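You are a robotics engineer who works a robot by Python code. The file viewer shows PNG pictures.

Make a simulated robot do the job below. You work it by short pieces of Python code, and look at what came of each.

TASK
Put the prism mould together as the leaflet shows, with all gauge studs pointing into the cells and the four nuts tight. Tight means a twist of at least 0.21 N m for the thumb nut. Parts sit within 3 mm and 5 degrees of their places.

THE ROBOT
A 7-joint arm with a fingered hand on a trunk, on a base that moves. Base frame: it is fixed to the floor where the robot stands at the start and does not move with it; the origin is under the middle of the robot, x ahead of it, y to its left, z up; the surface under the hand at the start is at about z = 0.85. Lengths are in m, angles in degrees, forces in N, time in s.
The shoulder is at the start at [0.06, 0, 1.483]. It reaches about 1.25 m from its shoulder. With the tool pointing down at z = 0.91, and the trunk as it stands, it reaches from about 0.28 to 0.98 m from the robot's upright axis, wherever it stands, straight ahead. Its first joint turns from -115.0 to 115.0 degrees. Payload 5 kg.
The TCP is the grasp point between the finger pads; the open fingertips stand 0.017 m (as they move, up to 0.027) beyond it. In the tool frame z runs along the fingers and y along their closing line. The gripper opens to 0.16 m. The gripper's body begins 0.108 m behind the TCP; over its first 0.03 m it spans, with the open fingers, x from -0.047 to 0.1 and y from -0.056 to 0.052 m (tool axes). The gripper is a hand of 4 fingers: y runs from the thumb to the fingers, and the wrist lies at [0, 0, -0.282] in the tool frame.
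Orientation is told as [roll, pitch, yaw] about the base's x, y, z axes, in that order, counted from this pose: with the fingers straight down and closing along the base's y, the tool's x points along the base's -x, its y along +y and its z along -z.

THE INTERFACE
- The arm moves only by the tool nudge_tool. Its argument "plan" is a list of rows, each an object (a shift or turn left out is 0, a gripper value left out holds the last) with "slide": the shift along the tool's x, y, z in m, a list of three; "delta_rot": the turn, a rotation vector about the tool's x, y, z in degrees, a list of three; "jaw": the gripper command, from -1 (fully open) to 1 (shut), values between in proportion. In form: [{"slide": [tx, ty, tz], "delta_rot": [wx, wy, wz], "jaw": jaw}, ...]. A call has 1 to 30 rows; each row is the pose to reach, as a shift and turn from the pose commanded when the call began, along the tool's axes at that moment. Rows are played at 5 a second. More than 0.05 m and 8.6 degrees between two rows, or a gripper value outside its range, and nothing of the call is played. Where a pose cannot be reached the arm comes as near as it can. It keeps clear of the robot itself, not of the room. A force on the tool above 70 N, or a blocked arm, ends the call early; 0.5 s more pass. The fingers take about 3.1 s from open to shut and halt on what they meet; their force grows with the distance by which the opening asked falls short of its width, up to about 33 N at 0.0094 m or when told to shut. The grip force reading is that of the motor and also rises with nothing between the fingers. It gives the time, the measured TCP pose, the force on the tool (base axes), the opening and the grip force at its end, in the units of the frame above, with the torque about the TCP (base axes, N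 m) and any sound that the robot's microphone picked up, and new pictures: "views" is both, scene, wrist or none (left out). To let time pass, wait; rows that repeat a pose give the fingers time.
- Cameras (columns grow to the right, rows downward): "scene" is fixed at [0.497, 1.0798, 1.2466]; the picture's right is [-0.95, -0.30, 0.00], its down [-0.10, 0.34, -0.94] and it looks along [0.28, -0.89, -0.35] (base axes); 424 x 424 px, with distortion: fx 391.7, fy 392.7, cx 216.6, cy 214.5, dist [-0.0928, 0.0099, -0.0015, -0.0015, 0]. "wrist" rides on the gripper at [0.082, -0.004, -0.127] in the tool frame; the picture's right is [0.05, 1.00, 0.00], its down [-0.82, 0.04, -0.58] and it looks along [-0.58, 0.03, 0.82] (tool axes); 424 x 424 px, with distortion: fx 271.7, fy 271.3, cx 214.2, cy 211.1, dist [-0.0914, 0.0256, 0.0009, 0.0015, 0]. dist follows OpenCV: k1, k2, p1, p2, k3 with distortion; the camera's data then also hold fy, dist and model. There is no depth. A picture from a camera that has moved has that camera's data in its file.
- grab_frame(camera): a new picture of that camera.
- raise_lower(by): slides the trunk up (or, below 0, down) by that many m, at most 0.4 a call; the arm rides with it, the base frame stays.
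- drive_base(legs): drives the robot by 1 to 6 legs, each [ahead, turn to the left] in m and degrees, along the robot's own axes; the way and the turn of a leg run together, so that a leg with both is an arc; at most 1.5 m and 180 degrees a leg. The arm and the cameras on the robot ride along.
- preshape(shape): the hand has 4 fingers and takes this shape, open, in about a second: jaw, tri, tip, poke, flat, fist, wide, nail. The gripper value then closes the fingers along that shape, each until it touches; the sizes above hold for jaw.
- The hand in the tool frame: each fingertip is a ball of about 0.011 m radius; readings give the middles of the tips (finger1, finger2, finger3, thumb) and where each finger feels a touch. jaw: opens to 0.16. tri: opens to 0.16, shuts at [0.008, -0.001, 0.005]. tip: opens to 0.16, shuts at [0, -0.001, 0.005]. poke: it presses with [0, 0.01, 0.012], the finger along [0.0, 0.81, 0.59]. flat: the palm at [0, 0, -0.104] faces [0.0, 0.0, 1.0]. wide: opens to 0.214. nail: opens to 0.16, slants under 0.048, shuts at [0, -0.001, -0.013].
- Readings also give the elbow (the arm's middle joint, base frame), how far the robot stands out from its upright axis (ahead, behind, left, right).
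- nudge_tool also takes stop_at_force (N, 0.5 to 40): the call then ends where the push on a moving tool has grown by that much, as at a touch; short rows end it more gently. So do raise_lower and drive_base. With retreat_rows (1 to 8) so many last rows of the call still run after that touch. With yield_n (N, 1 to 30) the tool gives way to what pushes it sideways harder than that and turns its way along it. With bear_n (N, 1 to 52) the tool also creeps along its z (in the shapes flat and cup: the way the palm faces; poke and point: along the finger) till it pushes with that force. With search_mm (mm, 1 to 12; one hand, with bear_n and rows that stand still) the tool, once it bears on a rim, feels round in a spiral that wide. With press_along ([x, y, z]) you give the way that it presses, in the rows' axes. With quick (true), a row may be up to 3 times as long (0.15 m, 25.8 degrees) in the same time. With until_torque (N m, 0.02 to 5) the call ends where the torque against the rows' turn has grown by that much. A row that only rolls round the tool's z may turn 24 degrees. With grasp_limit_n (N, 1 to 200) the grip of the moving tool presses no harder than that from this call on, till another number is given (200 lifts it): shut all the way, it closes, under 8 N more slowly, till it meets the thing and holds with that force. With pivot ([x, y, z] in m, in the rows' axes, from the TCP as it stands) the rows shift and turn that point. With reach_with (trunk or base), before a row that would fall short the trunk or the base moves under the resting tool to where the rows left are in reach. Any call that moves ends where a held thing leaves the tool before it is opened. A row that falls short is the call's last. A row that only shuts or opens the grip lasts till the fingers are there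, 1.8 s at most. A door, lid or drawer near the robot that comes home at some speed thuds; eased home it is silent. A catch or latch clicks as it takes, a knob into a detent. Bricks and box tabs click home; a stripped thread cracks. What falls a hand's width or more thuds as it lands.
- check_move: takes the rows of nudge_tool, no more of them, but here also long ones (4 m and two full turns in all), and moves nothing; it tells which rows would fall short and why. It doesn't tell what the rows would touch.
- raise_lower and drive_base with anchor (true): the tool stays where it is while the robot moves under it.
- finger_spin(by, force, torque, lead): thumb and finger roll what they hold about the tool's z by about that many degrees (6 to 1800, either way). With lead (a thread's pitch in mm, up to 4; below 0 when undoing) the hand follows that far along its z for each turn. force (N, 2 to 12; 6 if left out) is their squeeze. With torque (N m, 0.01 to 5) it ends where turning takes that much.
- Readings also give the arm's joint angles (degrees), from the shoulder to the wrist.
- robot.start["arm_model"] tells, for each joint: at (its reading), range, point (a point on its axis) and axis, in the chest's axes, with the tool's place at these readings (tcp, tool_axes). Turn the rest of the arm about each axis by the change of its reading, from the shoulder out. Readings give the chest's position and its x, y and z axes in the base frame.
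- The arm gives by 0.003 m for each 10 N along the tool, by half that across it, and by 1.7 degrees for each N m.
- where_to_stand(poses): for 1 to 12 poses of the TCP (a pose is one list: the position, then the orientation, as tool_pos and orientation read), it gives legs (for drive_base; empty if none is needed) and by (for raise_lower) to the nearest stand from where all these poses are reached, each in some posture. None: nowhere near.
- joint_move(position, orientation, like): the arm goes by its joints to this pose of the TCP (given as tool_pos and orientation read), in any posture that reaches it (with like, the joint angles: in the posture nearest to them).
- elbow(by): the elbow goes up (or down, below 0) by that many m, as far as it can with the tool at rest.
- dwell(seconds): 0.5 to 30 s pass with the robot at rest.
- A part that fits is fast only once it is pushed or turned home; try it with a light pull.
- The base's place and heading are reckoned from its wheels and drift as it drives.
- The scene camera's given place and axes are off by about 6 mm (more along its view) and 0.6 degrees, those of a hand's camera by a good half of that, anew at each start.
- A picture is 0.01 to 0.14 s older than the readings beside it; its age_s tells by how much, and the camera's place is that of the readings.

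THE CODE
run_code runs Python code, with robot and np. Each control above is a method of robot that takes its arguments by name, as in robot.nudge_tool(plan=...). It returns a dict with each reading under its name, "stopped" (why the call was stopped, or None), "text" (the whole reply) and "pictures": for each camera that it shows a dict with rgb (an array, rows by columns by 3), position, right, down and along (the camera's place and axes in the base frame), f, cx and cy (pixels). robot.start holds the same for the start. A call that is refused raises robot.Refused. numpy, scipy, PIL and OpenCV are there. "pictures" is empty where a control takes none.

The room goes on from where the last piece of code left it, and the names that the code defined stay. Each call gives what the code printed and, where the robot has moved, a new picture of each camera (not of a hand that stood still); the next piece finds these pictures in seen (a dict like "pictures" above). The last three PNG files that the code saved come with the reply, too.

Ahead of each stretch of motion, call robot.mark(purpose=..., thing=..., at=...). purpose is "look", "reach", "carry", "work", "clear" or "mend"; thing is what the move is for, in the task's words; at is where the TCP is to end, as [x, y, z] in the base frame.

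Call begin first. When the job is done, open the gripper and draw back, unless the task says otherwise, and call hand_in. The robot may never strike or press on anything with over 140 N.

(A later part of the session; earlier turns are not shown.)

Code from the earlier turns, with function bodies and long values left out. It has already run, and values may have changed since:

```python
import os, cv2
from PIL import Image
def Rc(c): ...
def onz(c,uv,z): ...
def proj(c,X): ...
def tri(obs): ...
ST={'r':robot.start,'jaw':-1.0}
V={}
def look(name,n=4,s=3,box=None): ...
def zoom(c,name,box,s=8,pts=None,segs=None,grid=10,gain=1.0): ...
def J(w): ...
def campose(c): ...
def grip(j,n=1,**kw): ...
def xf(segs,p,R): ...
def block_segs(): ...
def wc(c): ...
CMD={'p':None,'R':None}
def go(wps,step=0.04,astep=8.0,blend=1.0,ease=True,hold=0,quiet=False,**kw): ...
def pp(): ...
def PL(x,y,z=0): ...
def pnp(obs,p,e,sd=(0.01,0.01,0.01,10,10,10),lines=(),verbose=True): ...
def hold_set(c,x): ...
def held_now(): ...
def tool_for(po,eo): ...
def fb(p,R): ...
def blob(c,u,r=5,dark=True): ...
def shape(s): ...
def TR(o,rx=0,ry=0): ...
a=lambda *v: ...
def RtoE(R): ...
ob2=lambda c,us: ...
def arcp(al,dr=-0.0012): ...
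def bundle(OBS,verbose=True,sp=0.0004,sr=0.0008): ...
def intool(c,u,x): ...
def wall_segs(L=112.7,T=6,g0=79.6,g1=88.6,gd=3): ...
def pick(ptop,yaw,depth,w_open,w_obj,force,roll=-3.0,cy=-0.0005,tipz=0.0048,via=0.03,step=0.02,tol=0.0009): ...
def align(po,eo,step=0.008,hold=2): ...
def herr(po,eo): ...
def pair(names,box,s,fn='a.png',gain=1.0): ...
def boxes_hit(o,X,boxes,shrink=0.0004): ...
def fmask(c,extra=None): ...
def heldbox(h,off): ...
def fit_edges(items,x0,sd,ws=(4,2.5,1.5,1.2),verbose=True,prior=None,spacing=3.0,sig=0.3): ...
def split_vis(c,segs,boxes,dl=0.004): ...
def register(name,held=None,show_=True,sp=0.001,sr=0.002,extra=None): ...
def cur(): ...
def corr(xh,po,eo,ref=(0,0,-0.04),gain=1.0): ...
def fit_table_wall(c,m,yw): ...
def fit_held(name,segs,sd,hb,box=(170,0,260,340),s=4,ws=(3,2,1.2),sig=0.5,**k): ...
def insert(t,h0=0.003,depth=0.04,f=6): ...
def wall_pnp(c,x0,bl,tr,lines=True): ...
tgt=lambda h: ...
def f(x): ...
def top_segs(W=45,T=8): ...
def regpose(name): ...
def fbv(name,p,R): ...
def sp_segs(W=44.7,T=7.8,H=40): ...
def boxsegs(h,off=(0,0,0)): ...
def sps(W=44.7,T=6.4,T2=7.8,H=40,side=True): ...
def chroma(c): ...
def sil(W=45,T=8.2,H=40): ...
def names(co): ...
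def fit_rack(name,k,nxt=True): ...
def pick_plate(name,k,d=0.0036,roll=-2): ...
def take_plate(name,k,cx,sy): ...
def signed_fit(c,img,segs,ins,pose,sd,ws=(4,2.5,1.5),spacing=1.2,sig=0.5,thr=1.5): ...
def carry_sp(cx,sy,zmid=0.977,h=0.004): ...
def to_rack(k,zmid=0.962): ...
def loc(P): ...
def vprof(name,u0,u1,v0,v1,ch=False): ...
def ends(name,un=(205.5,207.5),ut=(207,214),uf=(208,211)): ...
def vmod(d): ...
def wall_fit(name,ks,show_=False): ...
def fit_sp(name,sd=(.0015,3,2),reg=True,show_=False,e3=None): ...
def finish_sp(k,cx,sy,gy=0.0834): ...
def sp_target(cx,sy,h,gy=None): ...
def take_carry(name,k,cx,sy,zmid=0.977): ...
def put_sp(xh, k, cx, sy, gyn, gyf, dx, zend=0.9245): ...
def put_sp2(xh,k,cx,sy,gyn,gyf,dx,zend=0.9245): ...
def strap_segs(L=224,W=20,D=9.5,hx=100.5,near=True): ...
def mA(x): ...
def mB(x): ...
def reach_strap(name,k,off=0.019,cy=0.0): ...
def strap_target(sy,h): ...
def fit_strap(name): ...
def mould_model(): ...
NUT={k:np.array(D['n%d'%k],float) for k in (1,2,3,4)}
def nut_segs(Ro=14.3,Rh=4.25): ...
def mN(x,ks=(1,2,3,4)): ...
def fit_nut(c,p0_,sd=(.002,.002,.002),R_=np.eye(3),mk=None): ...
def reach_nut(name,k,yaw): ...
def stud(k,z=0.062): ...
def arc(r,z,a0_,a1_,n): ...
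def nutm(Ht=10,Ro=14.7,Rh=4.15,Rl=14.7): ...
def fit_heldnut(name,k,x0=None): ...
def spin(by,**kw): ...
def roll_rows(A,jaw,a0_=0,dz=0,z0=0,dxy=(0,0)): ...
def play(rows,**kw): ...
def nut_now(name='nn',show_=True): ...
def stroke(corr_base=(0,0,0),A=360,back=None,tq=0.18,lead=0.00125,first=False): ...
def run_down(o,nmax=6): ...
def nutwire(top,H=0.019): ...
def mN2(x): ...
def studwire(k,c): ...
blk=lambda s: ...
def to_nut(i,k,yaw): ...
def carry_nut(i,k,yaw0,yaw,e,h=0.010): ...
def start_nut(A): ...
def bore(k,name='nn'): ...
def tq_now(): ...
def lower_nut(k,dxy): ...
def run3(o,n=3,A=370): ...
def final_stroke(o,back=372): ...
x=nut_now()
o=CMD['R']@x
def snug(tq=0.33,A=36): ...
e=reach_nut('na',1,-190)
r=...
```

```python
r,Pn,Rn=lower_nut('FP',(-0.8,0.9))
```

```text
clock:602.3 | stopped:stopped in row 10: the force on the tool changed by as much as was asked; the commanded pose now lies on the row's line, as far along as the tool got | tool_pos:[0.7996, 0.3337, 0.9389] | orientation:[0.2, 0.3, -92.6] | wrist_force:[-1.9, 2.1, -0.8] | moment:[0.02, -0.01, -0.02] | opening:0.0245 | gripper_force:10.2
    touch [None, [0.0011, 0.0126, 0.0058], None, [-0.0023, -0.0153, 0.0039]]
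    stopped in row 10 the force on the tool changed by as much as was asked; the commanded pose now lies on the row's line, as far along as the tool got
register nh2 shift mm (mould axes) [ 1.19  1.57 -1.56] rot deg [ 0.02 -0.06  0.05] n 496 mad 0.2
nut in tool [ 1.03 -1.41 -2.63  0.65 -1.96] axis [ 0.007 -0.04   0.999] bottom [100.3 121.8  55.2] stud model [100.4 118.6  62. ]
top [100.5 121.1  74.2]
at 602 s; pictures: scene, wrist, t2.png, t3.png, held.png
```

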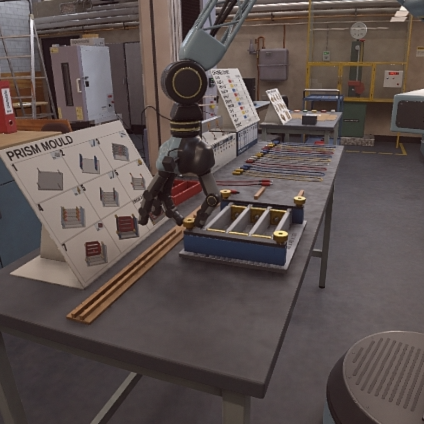

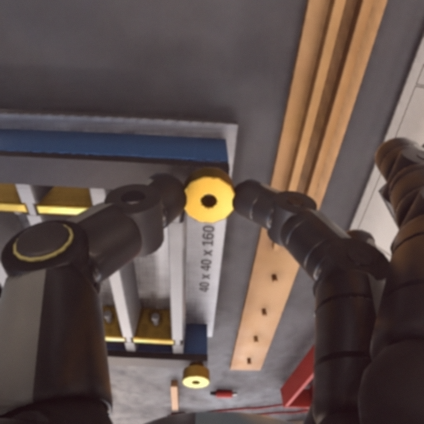

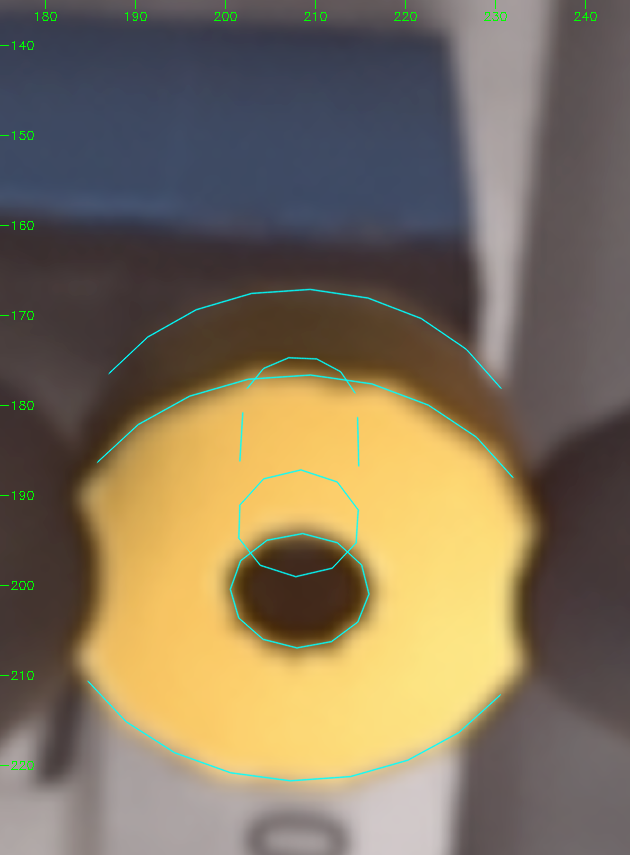

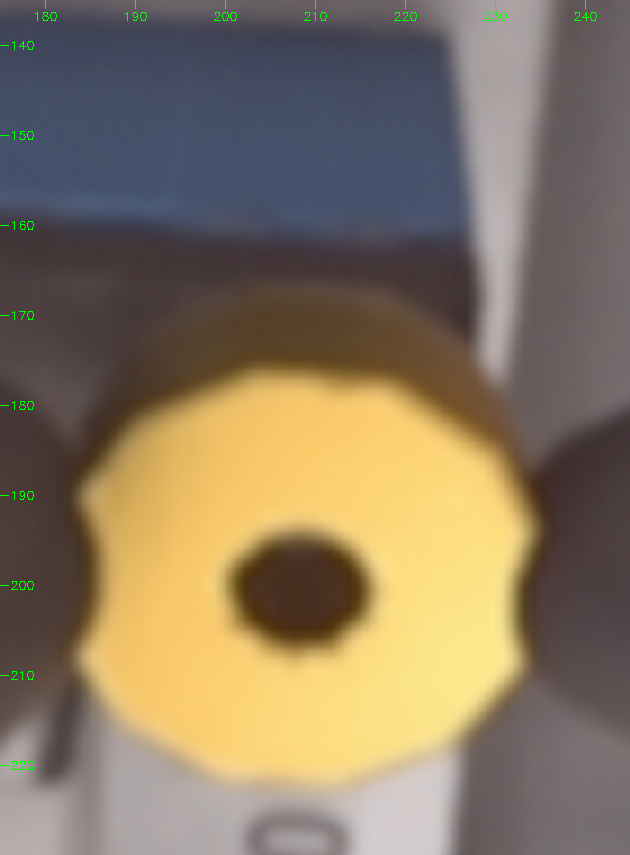

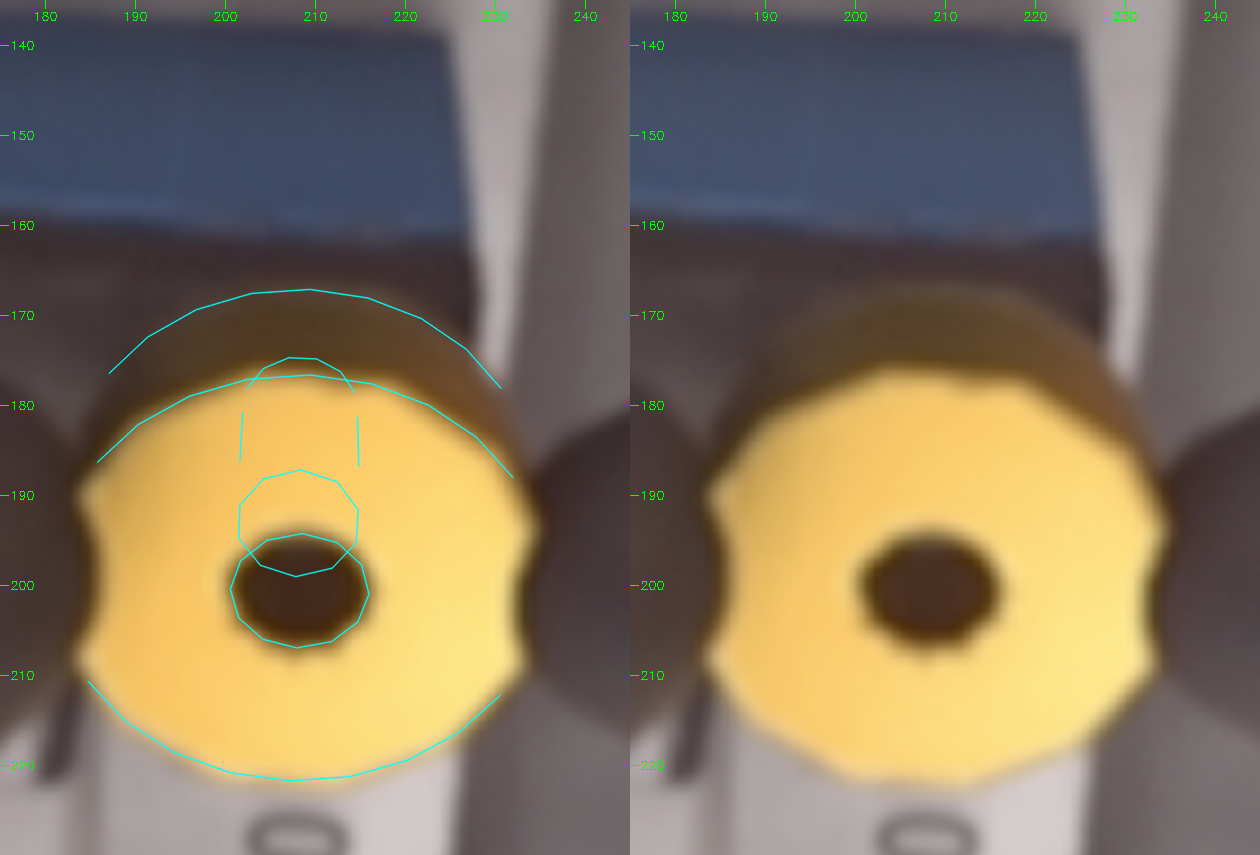

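```python
import inspect
print(cur())
```

```text
(array([0.7995, 0.3337, 0.9391]), array([[ 0.0462,  0.9989,  0.0025],
       [ 0.9989, -0.0462,  0.0049],
       [ 0.005 ,  0.0023, -1.    ]]))
at 602 s; pictures: none, as the robot has not moved
```

```python
robot.mark(purpose='work',thing='thumb nut 4',at=(stud('FP')+[0,0,0.006]).tolist())
print(stud('FP'))
r,o=start_nut(150)
print(r['stopped'],r['moment'],r['force'],o)
```

```text
[0.7993 0.3339 0.9281]
clock:605.3 | stopped:None | tool_pos:[0.7991, 0.3323, 0.9379] | orientation:[-0.3, -0.1, 117.0] | wrist_force:[-4.3, -2.0, 0.8] | moment:[-0.04, 0.05, 0.01] | opening:0.025 | gripper_force:10.0
    touch [None, [0.0009, 0.0142, 0.0059], None, [-0.0013, -0.0143, 0.0027]]
   joints [-76.4, 56.4, -34.1, 95.7, 44.7, 42.0, 152.4]
   nut top in tool mm [ 0.6  0.2 -2.6] base z 0.9405
Traceback (most recent call last):
  File "code178", line 4, in <module>
    print(r['stopped'],r['moment'],r['force'],o)
                                   ~^^^^^^^^^
KeyError: 'force'
at 605 s; pictures: scene, wrist, nn.png, held.png
```

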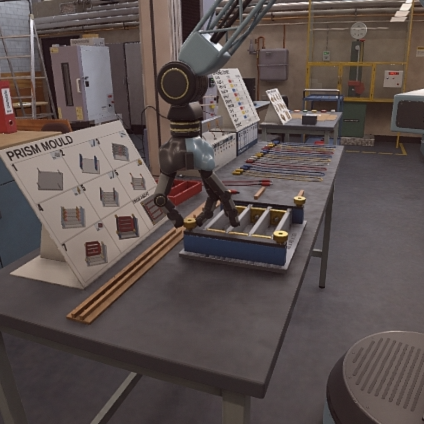

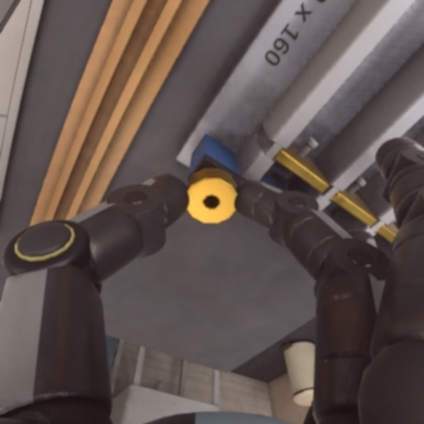

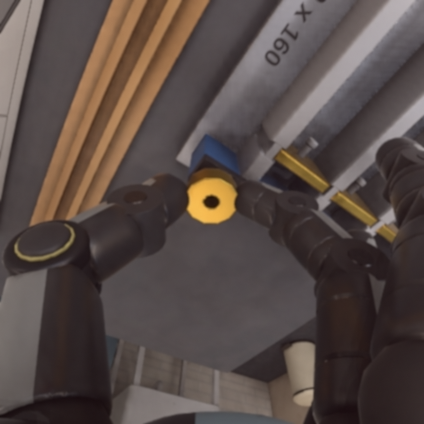

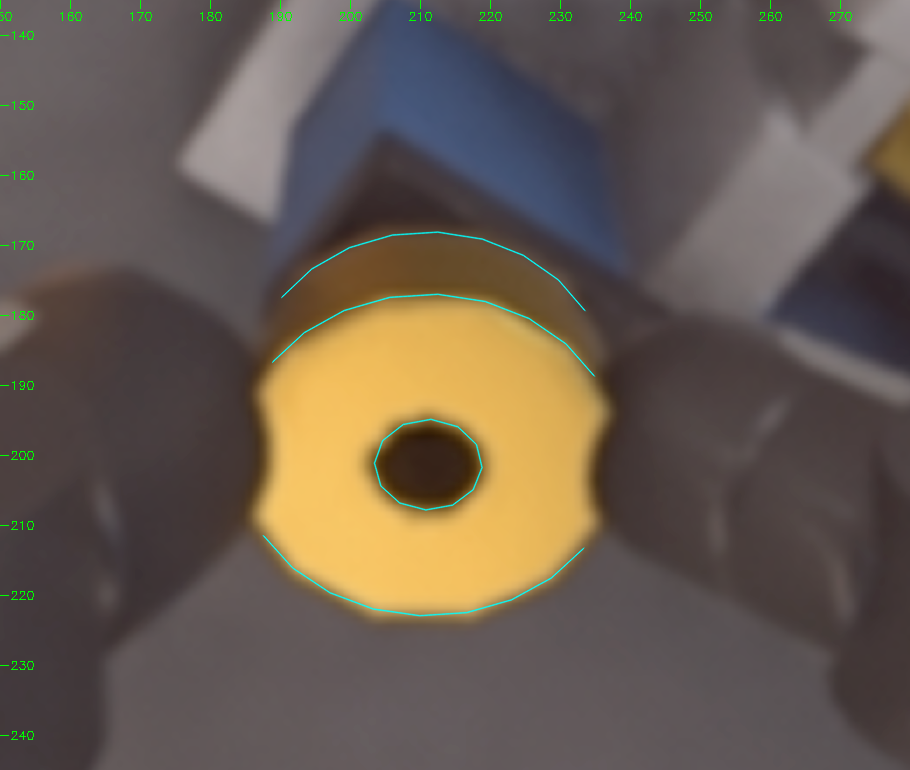

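```python
print(o)
r,o=run3(o,A=370)
bore('FP')
```

```text
[ 0.0001 -0.0006  0.0026]
clock:611.2 | stopped:None | tool_pos:[0.7996, 0.3316, 0.9373] | orientation:[0.0, 0.2, 127.8] | wrist_force:[0.5, -0.4, -0.4] | moment:[0.0, -0.02, -0.07] | opening:0.0367 | gripper_force:0.0
   joints [-18.3, 65.4, 52.2, 95.3, -63.3, 53.6, -142.0]
   nut top in tool mm [ 0.4  0.8 -2.9] base z 0.9391
clock:615.7 | stopped:None | tool_pos:[0.7999, 0.3332, 0.9363] | orientation:[-0.4, -0.4, 117.1] | wrist_force:[-4.0, -0.4, 0.5] | moment:[-0.03, 0.07, 0.03] | opening:0.0246 | gripper_force:8.4
    touch [None, [-0.001, 0.015, 0.0049], None, [0.0004, -0.0132, 0.0035]]
   joints [-76.1, 56.3, -33.6, 95.7, 44.5, 41.7, 152.3]
   nut top in tool mm [ 1.1  0.9 -2.6] base z 0.9389
   offsets (nut - tcp, base mm) [-0.4 -0.8  2.9] [-0.3 -1.4  2.5]
clock:620.8 | stopped:None | tool_pos:[0.8008, 0.3311, 0.9371] | orientation:[-0.5, 0.1, 127.8] | wrist_force:[0.2, 0.1, -0.1] | moment:[0.01, 0.01, 0.03] | opening:0.037 | gripper_force:0.0
   joints [-18.3, 65.1, 51.9, 95.8, -63.5, 52.9, -141.6]
   nut top in tool mm [ 0.5  0.2 -2.2] base z 0.9397
clock:625.8 | stopped:None | tool_pos:[0.7995, 0.3335, 0.9362] | orientation:[-0.3, -0.1, 117.0] | wrist_force:[-3.9, 0.4, 0.3] | moment:[-0.05, 0.09, 0.03] | opening:0.0238 | gripper_force:8.3
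    touch [None, [0.0002, 0.0147, 0.006], None, [-0.0004, -0.0129, 0.004]]
   joints [-76.1, 56.3, -33.6, 95.8, 44.2, 41.5, 152.8]
   nut top in tool mm [ 0.7  0.6 -1.4] base z 0.9381
   offsets (nut - tcp, base mm) [ 0.1 -0.6  2.2] [-0.2 -0.9  1.4]
clock:631.4 | stopped:None | tool_pos:[0.7997, 0.3307, 0.9363] | orientation:[-0.1, 0.1, 127.7] | wrist_force:[0.4, -0.3, 0.1] | moment:[0.04, 0.03, 0.0] | opening:0.0371 | gripper_force:0.0
   joints [-18.9, 64.5, 50.7, 95.7, -62.3, 52.2, -142.3]
   nut top in tool mm [-0.1 -0.7 -1.1] base z 0.9383
clock:636.5 | stopped:None | tool_pos:[0.7991, 0.3323, 0.9367] | orientation:[0.0, -0.1, 117.2] | wrist_force:[-4.4, 1.6, 0.3] | moment:[0.0, 0.03, 0.06] | opening:0.0256 | gripper_force:9.6
    touch [None, [0.0002, 0.0145, 0.0067], None, [0.0003, -0.0145, 0.0036]]
   joints [-76.8, 56.9, -34.7, 95.6, 45.2, 42.5, 151.9]
   nut top in tool mm [ 0.7 -0.5 -0.9] base z 0.9377
   offsets (nut - tcp, base mm) [0.5 0.5 1.1] [ 0.7 -0.4  0.9]
register nn shift mm (mould axes) [1.33 0.23 1.03] rot deg [-0.02 -0.06  0.01] n 295 mad 0.25
nut top over plate by ray [0.6676 0.0694]
at 636 s; pictures: scene, wrist, nn.png, held.png, bore.png
```

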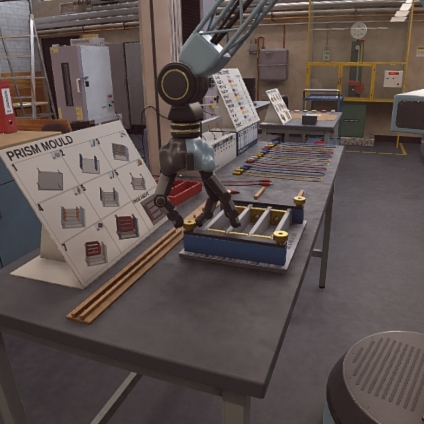

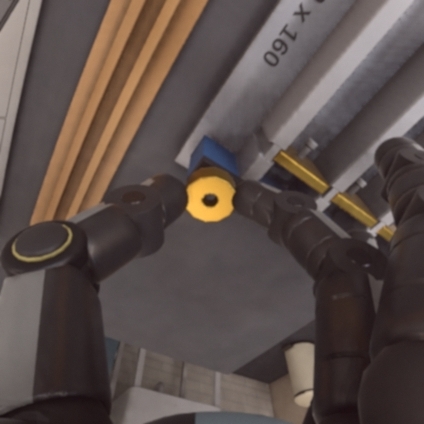

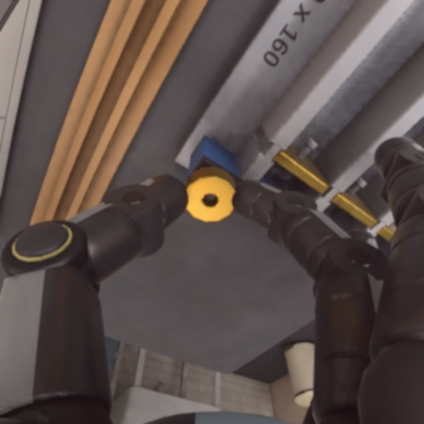

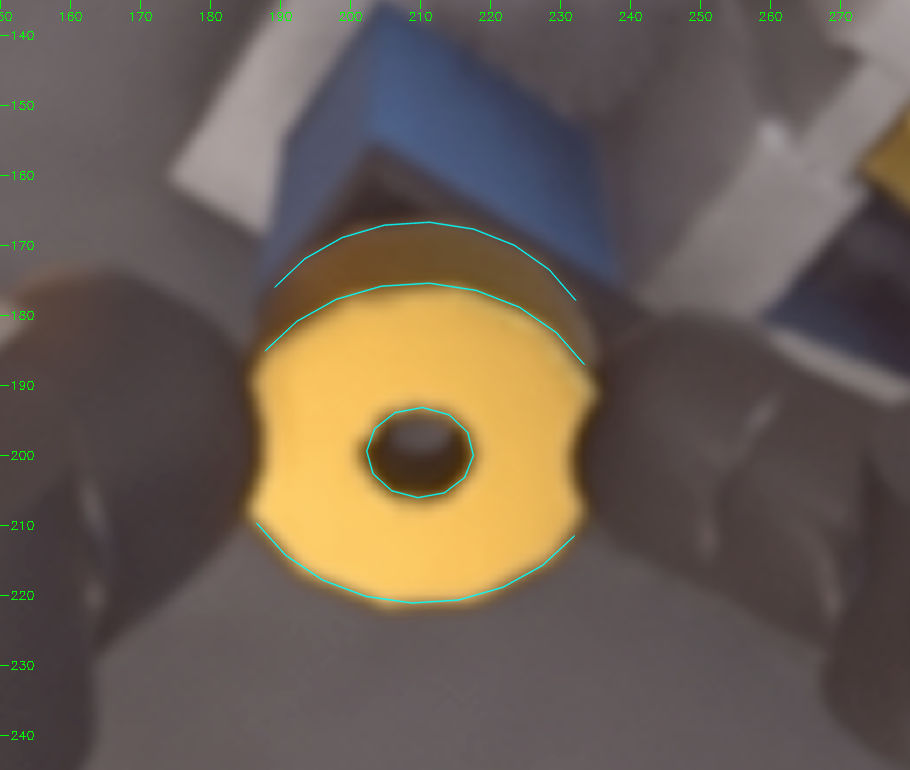

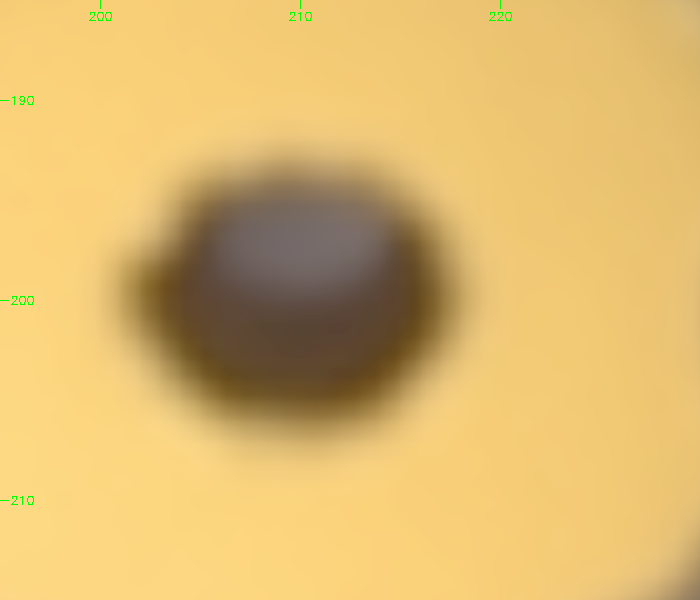

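```python
r=final_stroke(o)
print(r['stopped'],r['moment'])
x=nut_now(); bore('FP')
```

```text
clock:642.4 | stopped:None | tool_pos:[0.8009, 0.3323, 0.9359] | orientation:[-0.1, 0.1, 129.7] | wrist_force:[0.1, 0.2, 0.1] | moment:[-0.04, 0.01, 0.0] | opening:0.0356 | gripper_force:0.0
   joints [-18.5, 65.4, 51.9, 95.4, -63.4, 53.2, -143.7]
clock:645.7 | stopped:None | tool_pos:[0.7982, 0.333, 0.9361] | orientation:[0.3, 0.5, -70.9] | wrist_force:[-5.0, 2.5, -0.2] | moment:[0.01, 0.02, 0.06] | opening:0.0225 | gripper_force:9.1
    touch [None, [0.0, 0.014, 0.0059], None, [-0.0005, -0.013, 0.0047]]
   joints [-49.4, 50.7, 4.6, 95.9, -5.8, 33.1, 17.7]
clock:649.2 | stopped:stopped in row 15: the torque grew by the amount asked; the commanded pose is now the measured one | tool_pos:[0.8, 0.3322, 0.9366] | orientation:[-0.6, -0.1, 128.2] | wrist_force:[-3.8, -0.9, 0.5] | moment:[-0.01, 0.04, 0.15] | opening:0.022 | gripper_force:20.1
    touch [None, [-0.0012, 0.0162, 0.0054], None, [0.0009, -0.013, 0.0047]]
    stopped in row 15 the torque grew by the amount asked; the commanded pose is now the measured one
   joints [-74.9, 55.8, -31.7, 95.6, 42.2, 40.6, 142.7]
stopped in row 15: the torque grew by the amount asked; the commanded pose is now the measured one [-0.01, 0.04, 0.15]
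   nut top in tool mm [ 0.7  1.3 -0. ] base z 0.9362
register nn shift mm (mould axes) [-0.28 -0.24  1.56] rot deg [-0.01  0.04  0.04] n 294 mad 0.22
nut top over plate by ray [0.9818 0.0681]
at 649 s; pictures: scene, wrist, nn.png, held.png, bore.png
```

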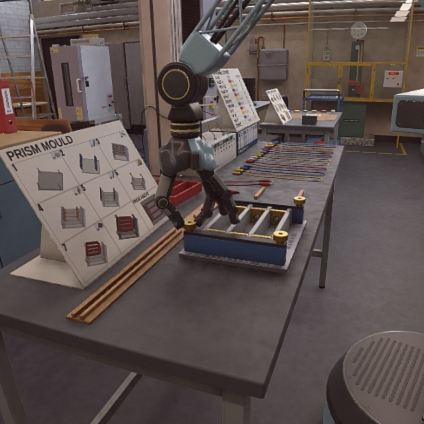

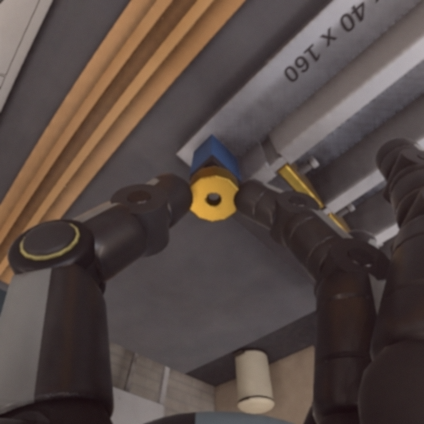

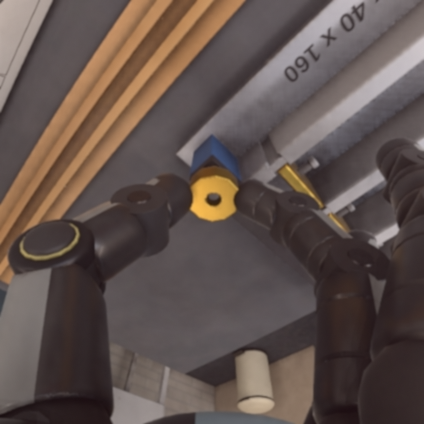

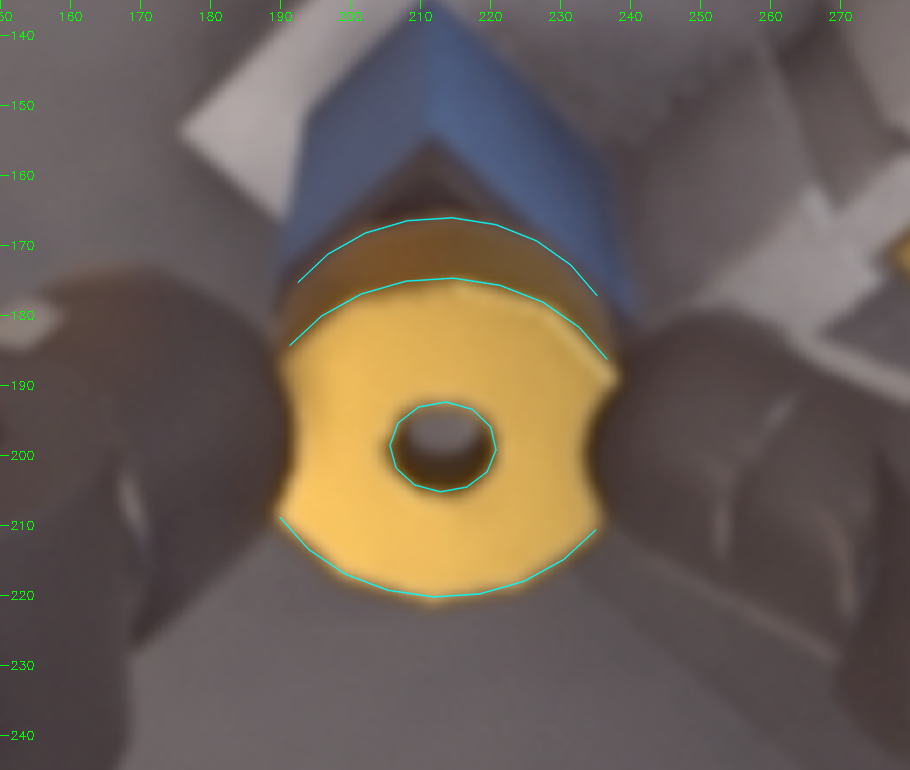

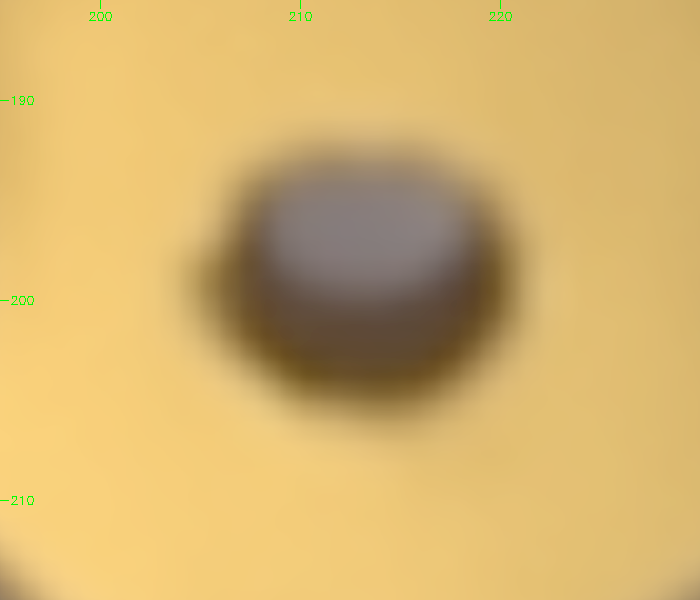

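```python
r=snug()
print(r['stopped'],r['moment'])
print(r['text'][:900])
```

```text
clock:650.4 | stopped:stopped in row 4: the torque grew by the amount asked; the commanded pose is now the measured one | tool_pos:[0.8003, 0.3323, 0.9366] | orientation:[-0.3, 0.0, 124.4] | wrist_force:[-3.5, -1.7, -0.2] | moment:[-0.02, 0.05, 0.26] | opening:0.0218 | gripper_force:22.1
    touch [None, [-0.0015, 0.0162, 0.006], None, [0.0003, -0.0124, 0.0046]]
    stopped in row 4 the torque grew by the amount asked; the commanded pose is now the measured one
   joints [-75.4, 56.2, -32.5, 95.4, 42.9, 41.2, 146.3]
stopped in row 4: the torque grew by the amount asked; the commanded pose is now the measured one [-0.02, 0.05, 0.26]
clock: 650.4
tool_pos: [0.8003, 0.3323, 0.9366]
orientation: [-0.3, 0.0, 124.4]
wrist_force: [-3.5, -1.7, -0.2]
moment: [-0.02, 0.05, 0.26]
opening: 0.0218
gripper_force: 22.1
shape: tip
fingertips: [[0.0291, 0.0944, 0.0037], [-0.0002, 0.0226, 0.0062], [-0.0299, 0.095, 0.0033], [-0.0002, -0.0214, 0.0036]]
touch: [-, [-0.0015, 0.0162, 0.006], -, [0.0003, -0.0124, 0.0046]]
joint angles: [-75.4, 56.2, -32.5, 95.4, 42.9, 41.2, 146.3]
elbow: [0.4729, 0.2988, 1.5427]
joints allow a turn about the tool's z of: [40.0, -360.0]
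trunk travel left (down, up): [-0.65, 0.34]
robot x, y, heading: [0.1488, -0.0266, -20.5]
stands out: [0.584, 0.31, 0.636, 0.35]
chest position: [0.1473, -0.0254, 1.295]
chest axes: [[0.9372, -0.3487, 0.0001], [0.3487, 0.9372, -0.0003], [0.0, 0.0003, 1.0]]
stopped in row 4: the torque grew by the amount asked; the commanded pose is now the measured one
at 650 s; pictures: scene, wrist
```

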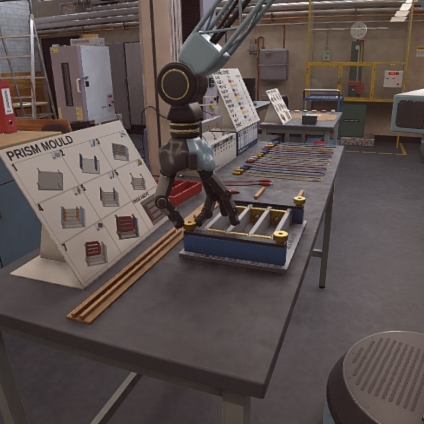

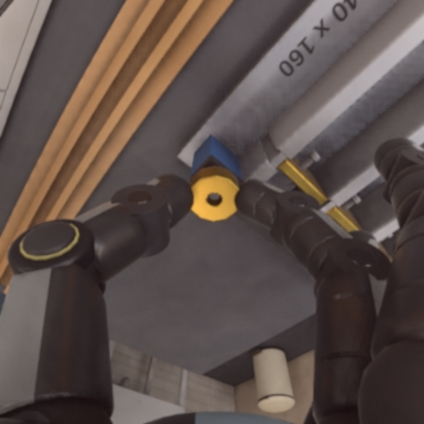

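```python
r=robot.dwell(seconds=1.0); print(r['moment'],r['wrist_force'])
print(list(V.keys()))
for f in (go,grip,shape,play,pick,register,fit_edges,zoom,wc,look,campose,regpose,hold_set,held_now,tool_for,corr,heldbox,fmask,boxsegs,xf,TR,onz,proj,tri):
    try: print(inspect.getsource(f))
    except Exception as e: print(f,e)
```

```text
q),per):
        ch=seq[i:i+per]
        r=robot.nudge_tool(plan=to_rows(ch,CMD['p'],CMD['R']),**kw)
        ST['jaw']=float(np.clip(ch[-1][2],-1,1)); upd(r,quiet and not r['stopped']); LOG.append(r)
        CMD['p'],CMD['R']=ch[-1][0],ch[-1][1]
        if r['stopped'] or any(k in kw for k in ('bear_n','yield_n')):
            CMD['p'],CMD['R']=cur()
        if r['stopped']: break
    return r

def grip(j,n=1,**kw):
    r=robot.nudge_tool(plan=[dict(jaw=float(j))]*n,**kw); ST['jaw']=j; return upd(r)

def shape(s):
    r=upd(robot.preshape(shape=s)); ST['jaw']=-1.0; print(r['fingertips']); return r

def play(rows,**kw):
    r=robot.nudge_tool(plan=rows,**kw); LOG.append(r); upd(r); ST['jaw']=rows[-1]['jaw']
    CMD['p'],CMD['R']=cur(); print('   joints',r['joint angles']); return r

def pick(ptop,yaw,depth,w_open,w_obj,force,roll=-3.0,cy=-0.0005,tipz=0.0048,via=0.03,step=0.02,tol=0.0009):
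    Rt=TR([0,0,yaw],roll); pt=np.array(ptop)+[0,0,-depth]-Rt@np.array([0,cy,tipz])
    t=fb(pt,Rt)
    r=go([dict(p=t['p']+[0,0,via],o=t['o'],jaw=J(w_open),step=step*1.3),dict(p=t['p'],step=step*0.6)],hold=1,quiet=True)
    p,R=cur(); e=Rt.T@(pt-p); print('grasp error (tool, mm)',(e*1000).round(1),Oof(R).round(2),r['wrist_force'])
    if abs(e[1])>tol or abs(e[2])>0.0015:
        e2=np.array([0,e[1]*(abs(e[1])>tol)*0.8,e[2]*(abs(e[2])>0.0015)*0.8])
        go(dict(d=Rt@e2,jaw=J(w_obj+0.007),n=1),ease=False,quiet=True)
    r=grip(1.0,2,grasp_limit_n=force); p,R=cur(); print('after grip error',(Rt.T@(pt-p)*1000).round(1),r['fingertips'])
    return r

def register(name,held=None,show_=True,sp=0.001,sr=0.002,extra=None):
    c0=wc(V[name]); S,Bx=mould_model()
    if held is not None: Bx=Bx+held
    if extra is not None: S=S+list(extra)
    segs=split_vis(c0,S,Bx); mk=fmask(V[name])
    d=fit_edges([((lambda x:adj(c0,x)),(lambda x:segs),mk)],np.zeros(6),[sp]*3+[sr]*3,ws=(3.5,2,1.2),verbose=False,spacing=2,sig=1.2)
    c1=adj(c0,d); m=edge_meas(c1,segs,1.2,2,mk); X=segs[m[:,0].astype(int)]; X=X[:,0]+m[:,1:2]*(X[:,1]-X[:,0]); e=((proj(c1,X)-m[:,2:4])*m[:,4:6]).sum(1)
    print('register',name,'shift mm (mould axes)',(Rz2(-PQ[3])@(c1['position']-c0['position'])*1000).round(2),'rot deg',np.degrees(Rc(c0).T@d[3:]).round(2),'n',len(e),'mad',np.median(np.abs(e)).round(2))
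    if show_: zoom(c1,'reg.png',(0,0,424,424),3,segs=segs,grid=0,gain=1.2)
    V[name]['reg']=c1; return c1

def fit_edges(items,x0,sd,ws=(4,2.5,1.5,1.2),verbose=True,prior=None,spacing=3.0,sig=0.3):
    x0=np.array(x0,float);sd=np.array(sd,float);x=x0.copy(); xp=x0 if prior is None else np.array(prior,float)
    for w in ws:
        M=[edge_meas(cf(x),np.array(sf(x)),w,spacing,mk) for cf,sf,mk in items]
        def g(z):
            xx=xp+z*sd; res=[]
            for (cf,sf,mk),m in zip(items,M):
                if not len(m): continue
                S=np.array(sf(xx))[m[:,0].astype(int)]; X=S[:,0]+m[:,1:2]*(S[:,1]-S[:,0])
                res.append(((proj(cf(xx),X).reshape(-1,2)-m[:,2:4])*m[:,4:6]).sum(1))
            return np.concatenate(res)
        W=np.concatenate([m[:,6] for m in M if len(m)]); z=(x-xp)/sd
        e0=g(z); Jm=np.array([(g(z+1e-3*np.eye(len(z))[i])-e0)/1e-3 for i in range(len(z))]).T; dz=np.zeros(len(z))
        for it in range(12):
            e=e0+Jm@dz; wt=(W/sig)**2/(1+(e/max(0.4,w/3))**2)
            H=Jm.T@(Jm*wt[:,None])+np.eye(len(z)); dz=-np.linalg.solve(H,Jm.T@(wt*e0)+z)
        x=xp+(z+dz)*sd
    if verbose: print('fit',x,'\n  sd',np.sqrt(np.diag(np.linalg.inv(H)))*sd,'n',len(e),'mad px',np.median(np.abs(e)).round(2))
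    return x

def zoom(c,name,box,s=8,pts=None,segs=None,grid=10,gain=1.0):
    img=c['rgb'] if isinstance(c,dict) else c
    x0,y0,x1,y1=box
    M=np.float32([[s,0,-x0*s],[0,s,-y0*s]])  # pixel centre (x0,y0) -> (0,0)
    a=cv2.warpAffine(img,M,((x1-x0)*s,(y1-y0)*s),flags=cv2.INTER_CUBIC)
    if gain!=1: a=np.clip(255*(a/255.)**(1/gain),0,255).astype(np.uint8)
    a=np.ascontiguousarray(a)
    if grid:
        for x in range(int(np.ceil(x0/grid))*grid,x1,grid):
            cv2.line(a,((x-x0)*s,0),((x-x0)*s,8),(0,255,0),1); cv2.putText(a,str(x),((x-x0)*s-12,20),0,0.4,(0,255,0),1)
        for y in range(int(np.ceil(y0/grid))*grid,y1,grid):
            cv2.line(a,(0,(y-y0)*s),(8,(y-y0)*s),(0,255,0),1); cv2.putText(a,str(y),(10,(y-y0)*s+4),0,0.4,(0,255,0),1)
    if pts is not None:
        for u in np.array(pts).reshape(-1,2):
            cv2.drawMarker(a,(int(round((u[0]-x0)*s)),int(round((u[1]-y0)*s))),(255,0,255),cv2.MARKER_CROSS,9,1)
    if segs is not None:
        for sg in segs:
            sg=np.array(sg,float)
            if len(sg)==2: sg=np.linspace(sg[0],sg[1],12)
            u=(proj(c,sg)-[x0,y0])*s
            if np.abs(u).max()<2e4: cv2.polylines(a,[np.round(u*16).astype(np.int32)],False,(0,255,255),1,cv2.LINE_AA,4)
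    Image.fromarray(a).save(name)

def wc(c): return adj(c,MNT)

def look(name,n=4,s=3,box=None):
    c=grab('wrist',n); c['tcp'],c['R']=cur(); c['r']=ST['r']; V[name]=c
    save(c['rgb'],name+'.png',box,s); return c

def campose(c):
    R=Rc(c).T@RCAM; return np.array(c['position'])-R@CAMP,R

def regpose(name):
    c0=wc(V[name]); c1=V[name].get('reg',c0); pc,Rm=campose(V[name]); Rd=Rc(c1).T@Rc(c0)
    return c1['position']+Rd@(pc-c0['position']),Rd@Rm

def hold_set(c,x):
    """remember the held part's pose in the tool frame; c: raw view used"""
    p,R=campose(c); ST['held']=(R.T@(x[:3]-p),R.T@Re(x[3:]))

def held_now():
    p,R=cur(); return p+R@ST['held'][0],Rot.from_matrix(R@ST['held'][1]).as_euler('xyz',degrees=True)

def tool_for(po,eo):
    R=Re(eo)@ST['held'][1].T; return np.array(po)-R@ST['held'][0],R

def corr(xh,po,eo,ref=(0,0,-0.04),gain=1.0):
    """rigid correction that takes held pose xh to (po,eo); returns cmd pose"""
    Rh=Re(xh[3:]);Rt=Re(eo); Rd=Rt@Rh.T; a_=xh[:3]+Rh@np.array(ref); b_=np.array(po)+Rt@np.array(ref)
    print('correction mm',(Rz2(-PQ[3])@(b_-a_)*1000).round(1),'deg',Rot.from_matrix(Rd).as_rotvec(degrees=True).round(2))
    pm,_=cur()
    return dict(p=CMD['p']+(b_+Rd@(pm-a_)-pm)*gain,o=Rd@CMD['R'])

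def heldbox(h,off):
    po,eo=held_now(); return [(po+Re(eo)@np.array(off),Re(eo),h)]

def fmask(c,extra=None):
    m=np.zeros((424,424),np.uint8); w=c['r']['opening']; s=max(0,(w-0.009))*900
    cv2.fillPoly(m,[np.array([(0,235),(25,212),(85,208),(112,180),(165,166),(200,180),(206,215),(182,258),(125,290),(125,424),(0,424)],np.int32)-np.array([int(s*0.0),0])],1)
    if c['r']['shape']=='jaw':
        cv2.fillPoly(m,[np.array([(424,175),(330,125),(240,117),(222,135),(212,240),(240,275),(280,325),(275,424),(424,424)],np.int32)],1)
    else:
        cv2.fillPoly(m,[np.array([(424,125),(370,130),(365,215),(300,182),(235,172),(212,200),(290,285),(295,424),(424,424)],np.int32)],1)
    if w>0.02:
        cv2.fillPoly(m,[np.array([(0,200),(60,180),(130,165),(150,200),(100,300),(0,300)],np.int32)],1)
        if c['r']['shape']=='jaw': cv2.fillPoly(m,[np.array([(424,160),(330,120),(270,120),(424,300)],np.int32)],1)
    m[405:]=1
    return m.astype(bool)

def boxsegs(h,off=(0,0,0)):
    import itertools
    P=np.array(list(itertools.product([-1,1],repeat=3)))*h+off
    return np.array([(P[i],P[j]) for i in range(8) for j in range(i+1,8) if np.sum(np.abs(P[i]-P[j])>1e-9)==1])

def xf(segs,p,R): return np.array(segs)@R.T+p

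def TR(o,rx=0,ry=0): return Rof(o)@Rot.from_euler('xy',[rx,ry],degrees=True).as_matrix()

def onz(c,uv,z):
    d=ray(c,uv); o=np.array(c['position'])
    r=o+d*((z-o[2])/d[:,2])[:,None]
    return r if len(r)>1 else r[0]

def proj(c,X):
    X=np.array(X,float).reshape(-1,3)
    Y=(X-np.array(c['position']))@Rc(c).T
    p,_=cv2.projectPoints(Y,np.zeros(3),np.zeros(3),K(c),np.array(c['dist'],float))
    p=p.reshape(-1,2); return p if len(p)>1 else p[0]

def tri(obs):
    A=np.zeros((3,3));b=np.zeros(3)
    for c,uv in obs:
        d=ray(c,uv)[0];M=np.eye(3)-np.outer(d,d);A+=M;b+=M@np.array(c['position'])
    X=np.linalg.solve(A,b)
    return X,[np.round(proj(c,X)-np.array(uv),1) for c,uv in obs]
at 651 s; pictures: scene, wrist
```

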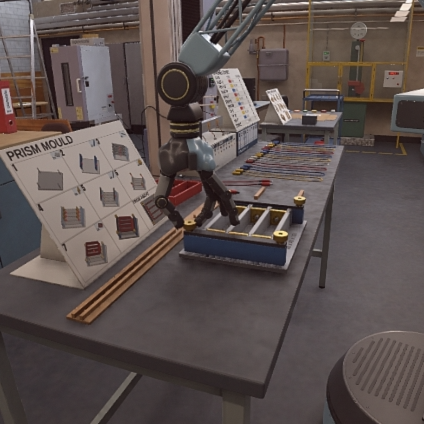

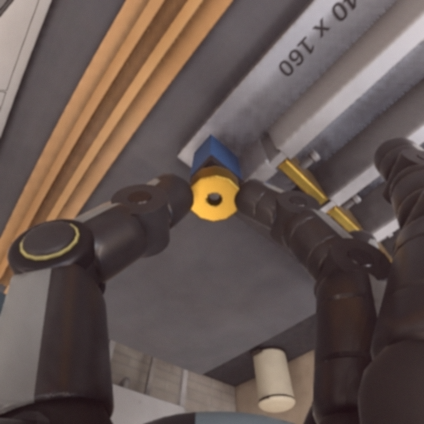

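```python
HC=np.array([1.0145,-0.0345,0.875])
L=[]
for k,c in V.items():
    try:
        cc=c if k in('S','S2') else wc(c)
        Y=(HC-np.array(cc['position']))@Rc(cc).T
        if Y[2]<0.05: continue
        if abs(Y[0]/Y[2])>0.8 or abs(Y[1]/Y[2])>0.8: continue
        u=proj(cc,HC); L.append(k); print(k,u.round(0),np.linalg.norm(Y).round(3),np.round(cc['position'],3))
    except Exception as e: print(k,e)
ims=[np.array(V[k]['rgb']).astype(np.uint8) for k in L][:16]
for im,k in zip(ims,L): cv2.putText(im,k,(5,20),0,0.7,(0,255,0),2)
while len(ims)%4: ims.append(np.zeros_like(ims[0]))
Image.fromarray(np.vstack([np.hstack(ims[i:i+4]) for i in range(0,len(ims),4)])).save('all.png')
```

```text
w1 [290. 317.] 0.668 [ 0.484 -0.229  1.232]
w2 [ 90. 304.] 0.611 [0.551 0.189 1.205]
S [166. 189.] 1.284 [0.497 1.08  1.247]
w3 [188. 349.] 0.479 [ 0.593 -0.005  1.099]
w4 [184. 401.] 0.42 [ 0.619 -0.006  1.014]
w5 [127. 341.] 0.492 [0.603 0.106 1.105]
S2 [166. 189.] 1.284 [0.497 1.08  1.247]
w6 [120. 350.] 0.482 [0.605 0.101 1.091]
w7 [110. 395.] 0.46 [0.602 0.102 1.028]
w20 [ 84. 389.] 0.931 [ 0.707 -0.854  1.194]
w21 [ 48. 395.] 0.74 [ 0.707 -0.667  1.107]
w39 [410. 309.] 0.497 [0.706 0.302 1.072]
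w43 [380. 313.] 0.462 [0.76  0.297 1.073]
w44 [403. 346.] 0.443 [0.762 0.297 1.024]
p0a [304. 348.] 0.455 [0.869 0.353 1.063]
p0b [319. 372.] 0.437 [0.864 0.347 1.026]
p0c [320. 372.] 0.435 [0.865 0.345 1.025]
p0d [303. 335.] 0.457 [0.866 0.346 1.081]
p1a [300. 366.] 0.503 [0.87  0.41  1.061]
lift [299. 359.] 0.509 [0.876 0.41  1.082]
p2a [293. 390.] 0.557 [0.88  0.474 1.06 ]
chk [ 17. 351.] 0.608 [0.556 0.315 1.065]
chk4 [ 19. 350.] 0.609 [0.554 0.313 1.069]
chk5 [ 17. 351.] 0.608 [0.556 0.315 1.065]
chk6 [ 18. 353.] 0.607 [0.554 0.314 1.061]
p3a [286. 404.] 0.615 [0.886 0.537 1.06 ]
p4a [278. 416.] 0.674 [0.89  0.601 1.059]
nh [342. 364.] 0.536 [0.8   0.411 1.082]
nh2 [347. 376.] 0.532 [0.8   0.413 1.066]
at 651 s; pictures: all.png
```

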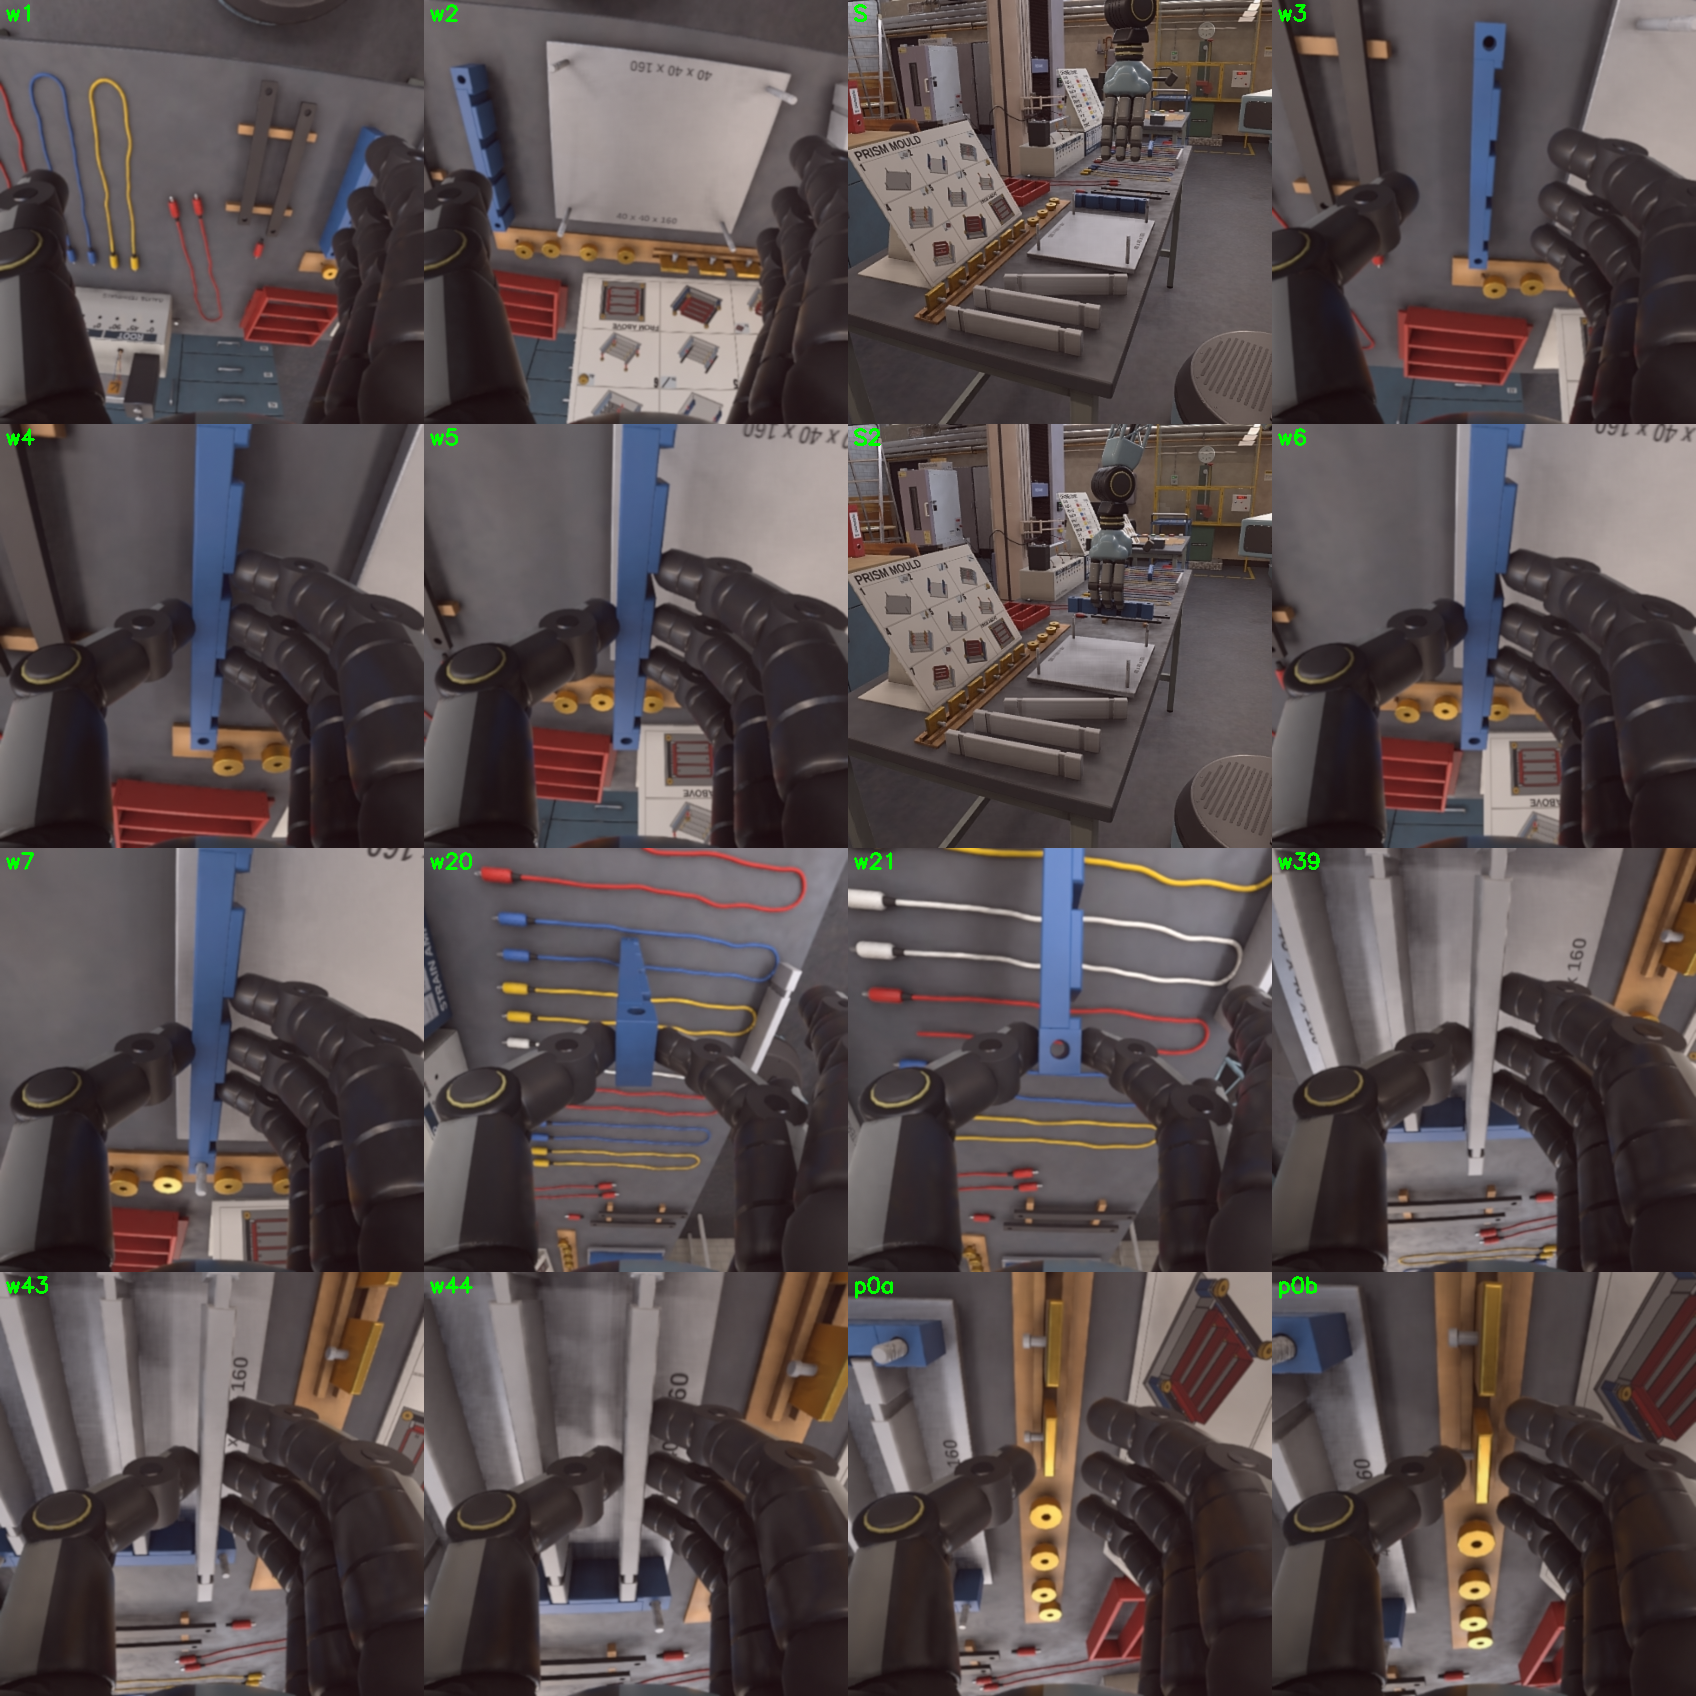

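```python
zoom(wc(V['w3']),'a.png',(110,290,270,400),8,gain=1.4)
ks=['w35','n4a','nb','nA','nB','na','w34','w36','p0d','p0e','p2a','nh']
ims=[np.array(V[k]['rgb']).astype(np.uint8).copy() for k in ks]
for im,k in zip(ims,ks): cv2.putText(im,k,(5,20),0,0.7,(0,255,0),2)
Image.fromarray(np.vstack([np.hstack(ims[i:i+4]) for i in range(0,len(ims),4)])).save('all.png')
```

```text
at 651 s; pictures: a.png, all.png
```

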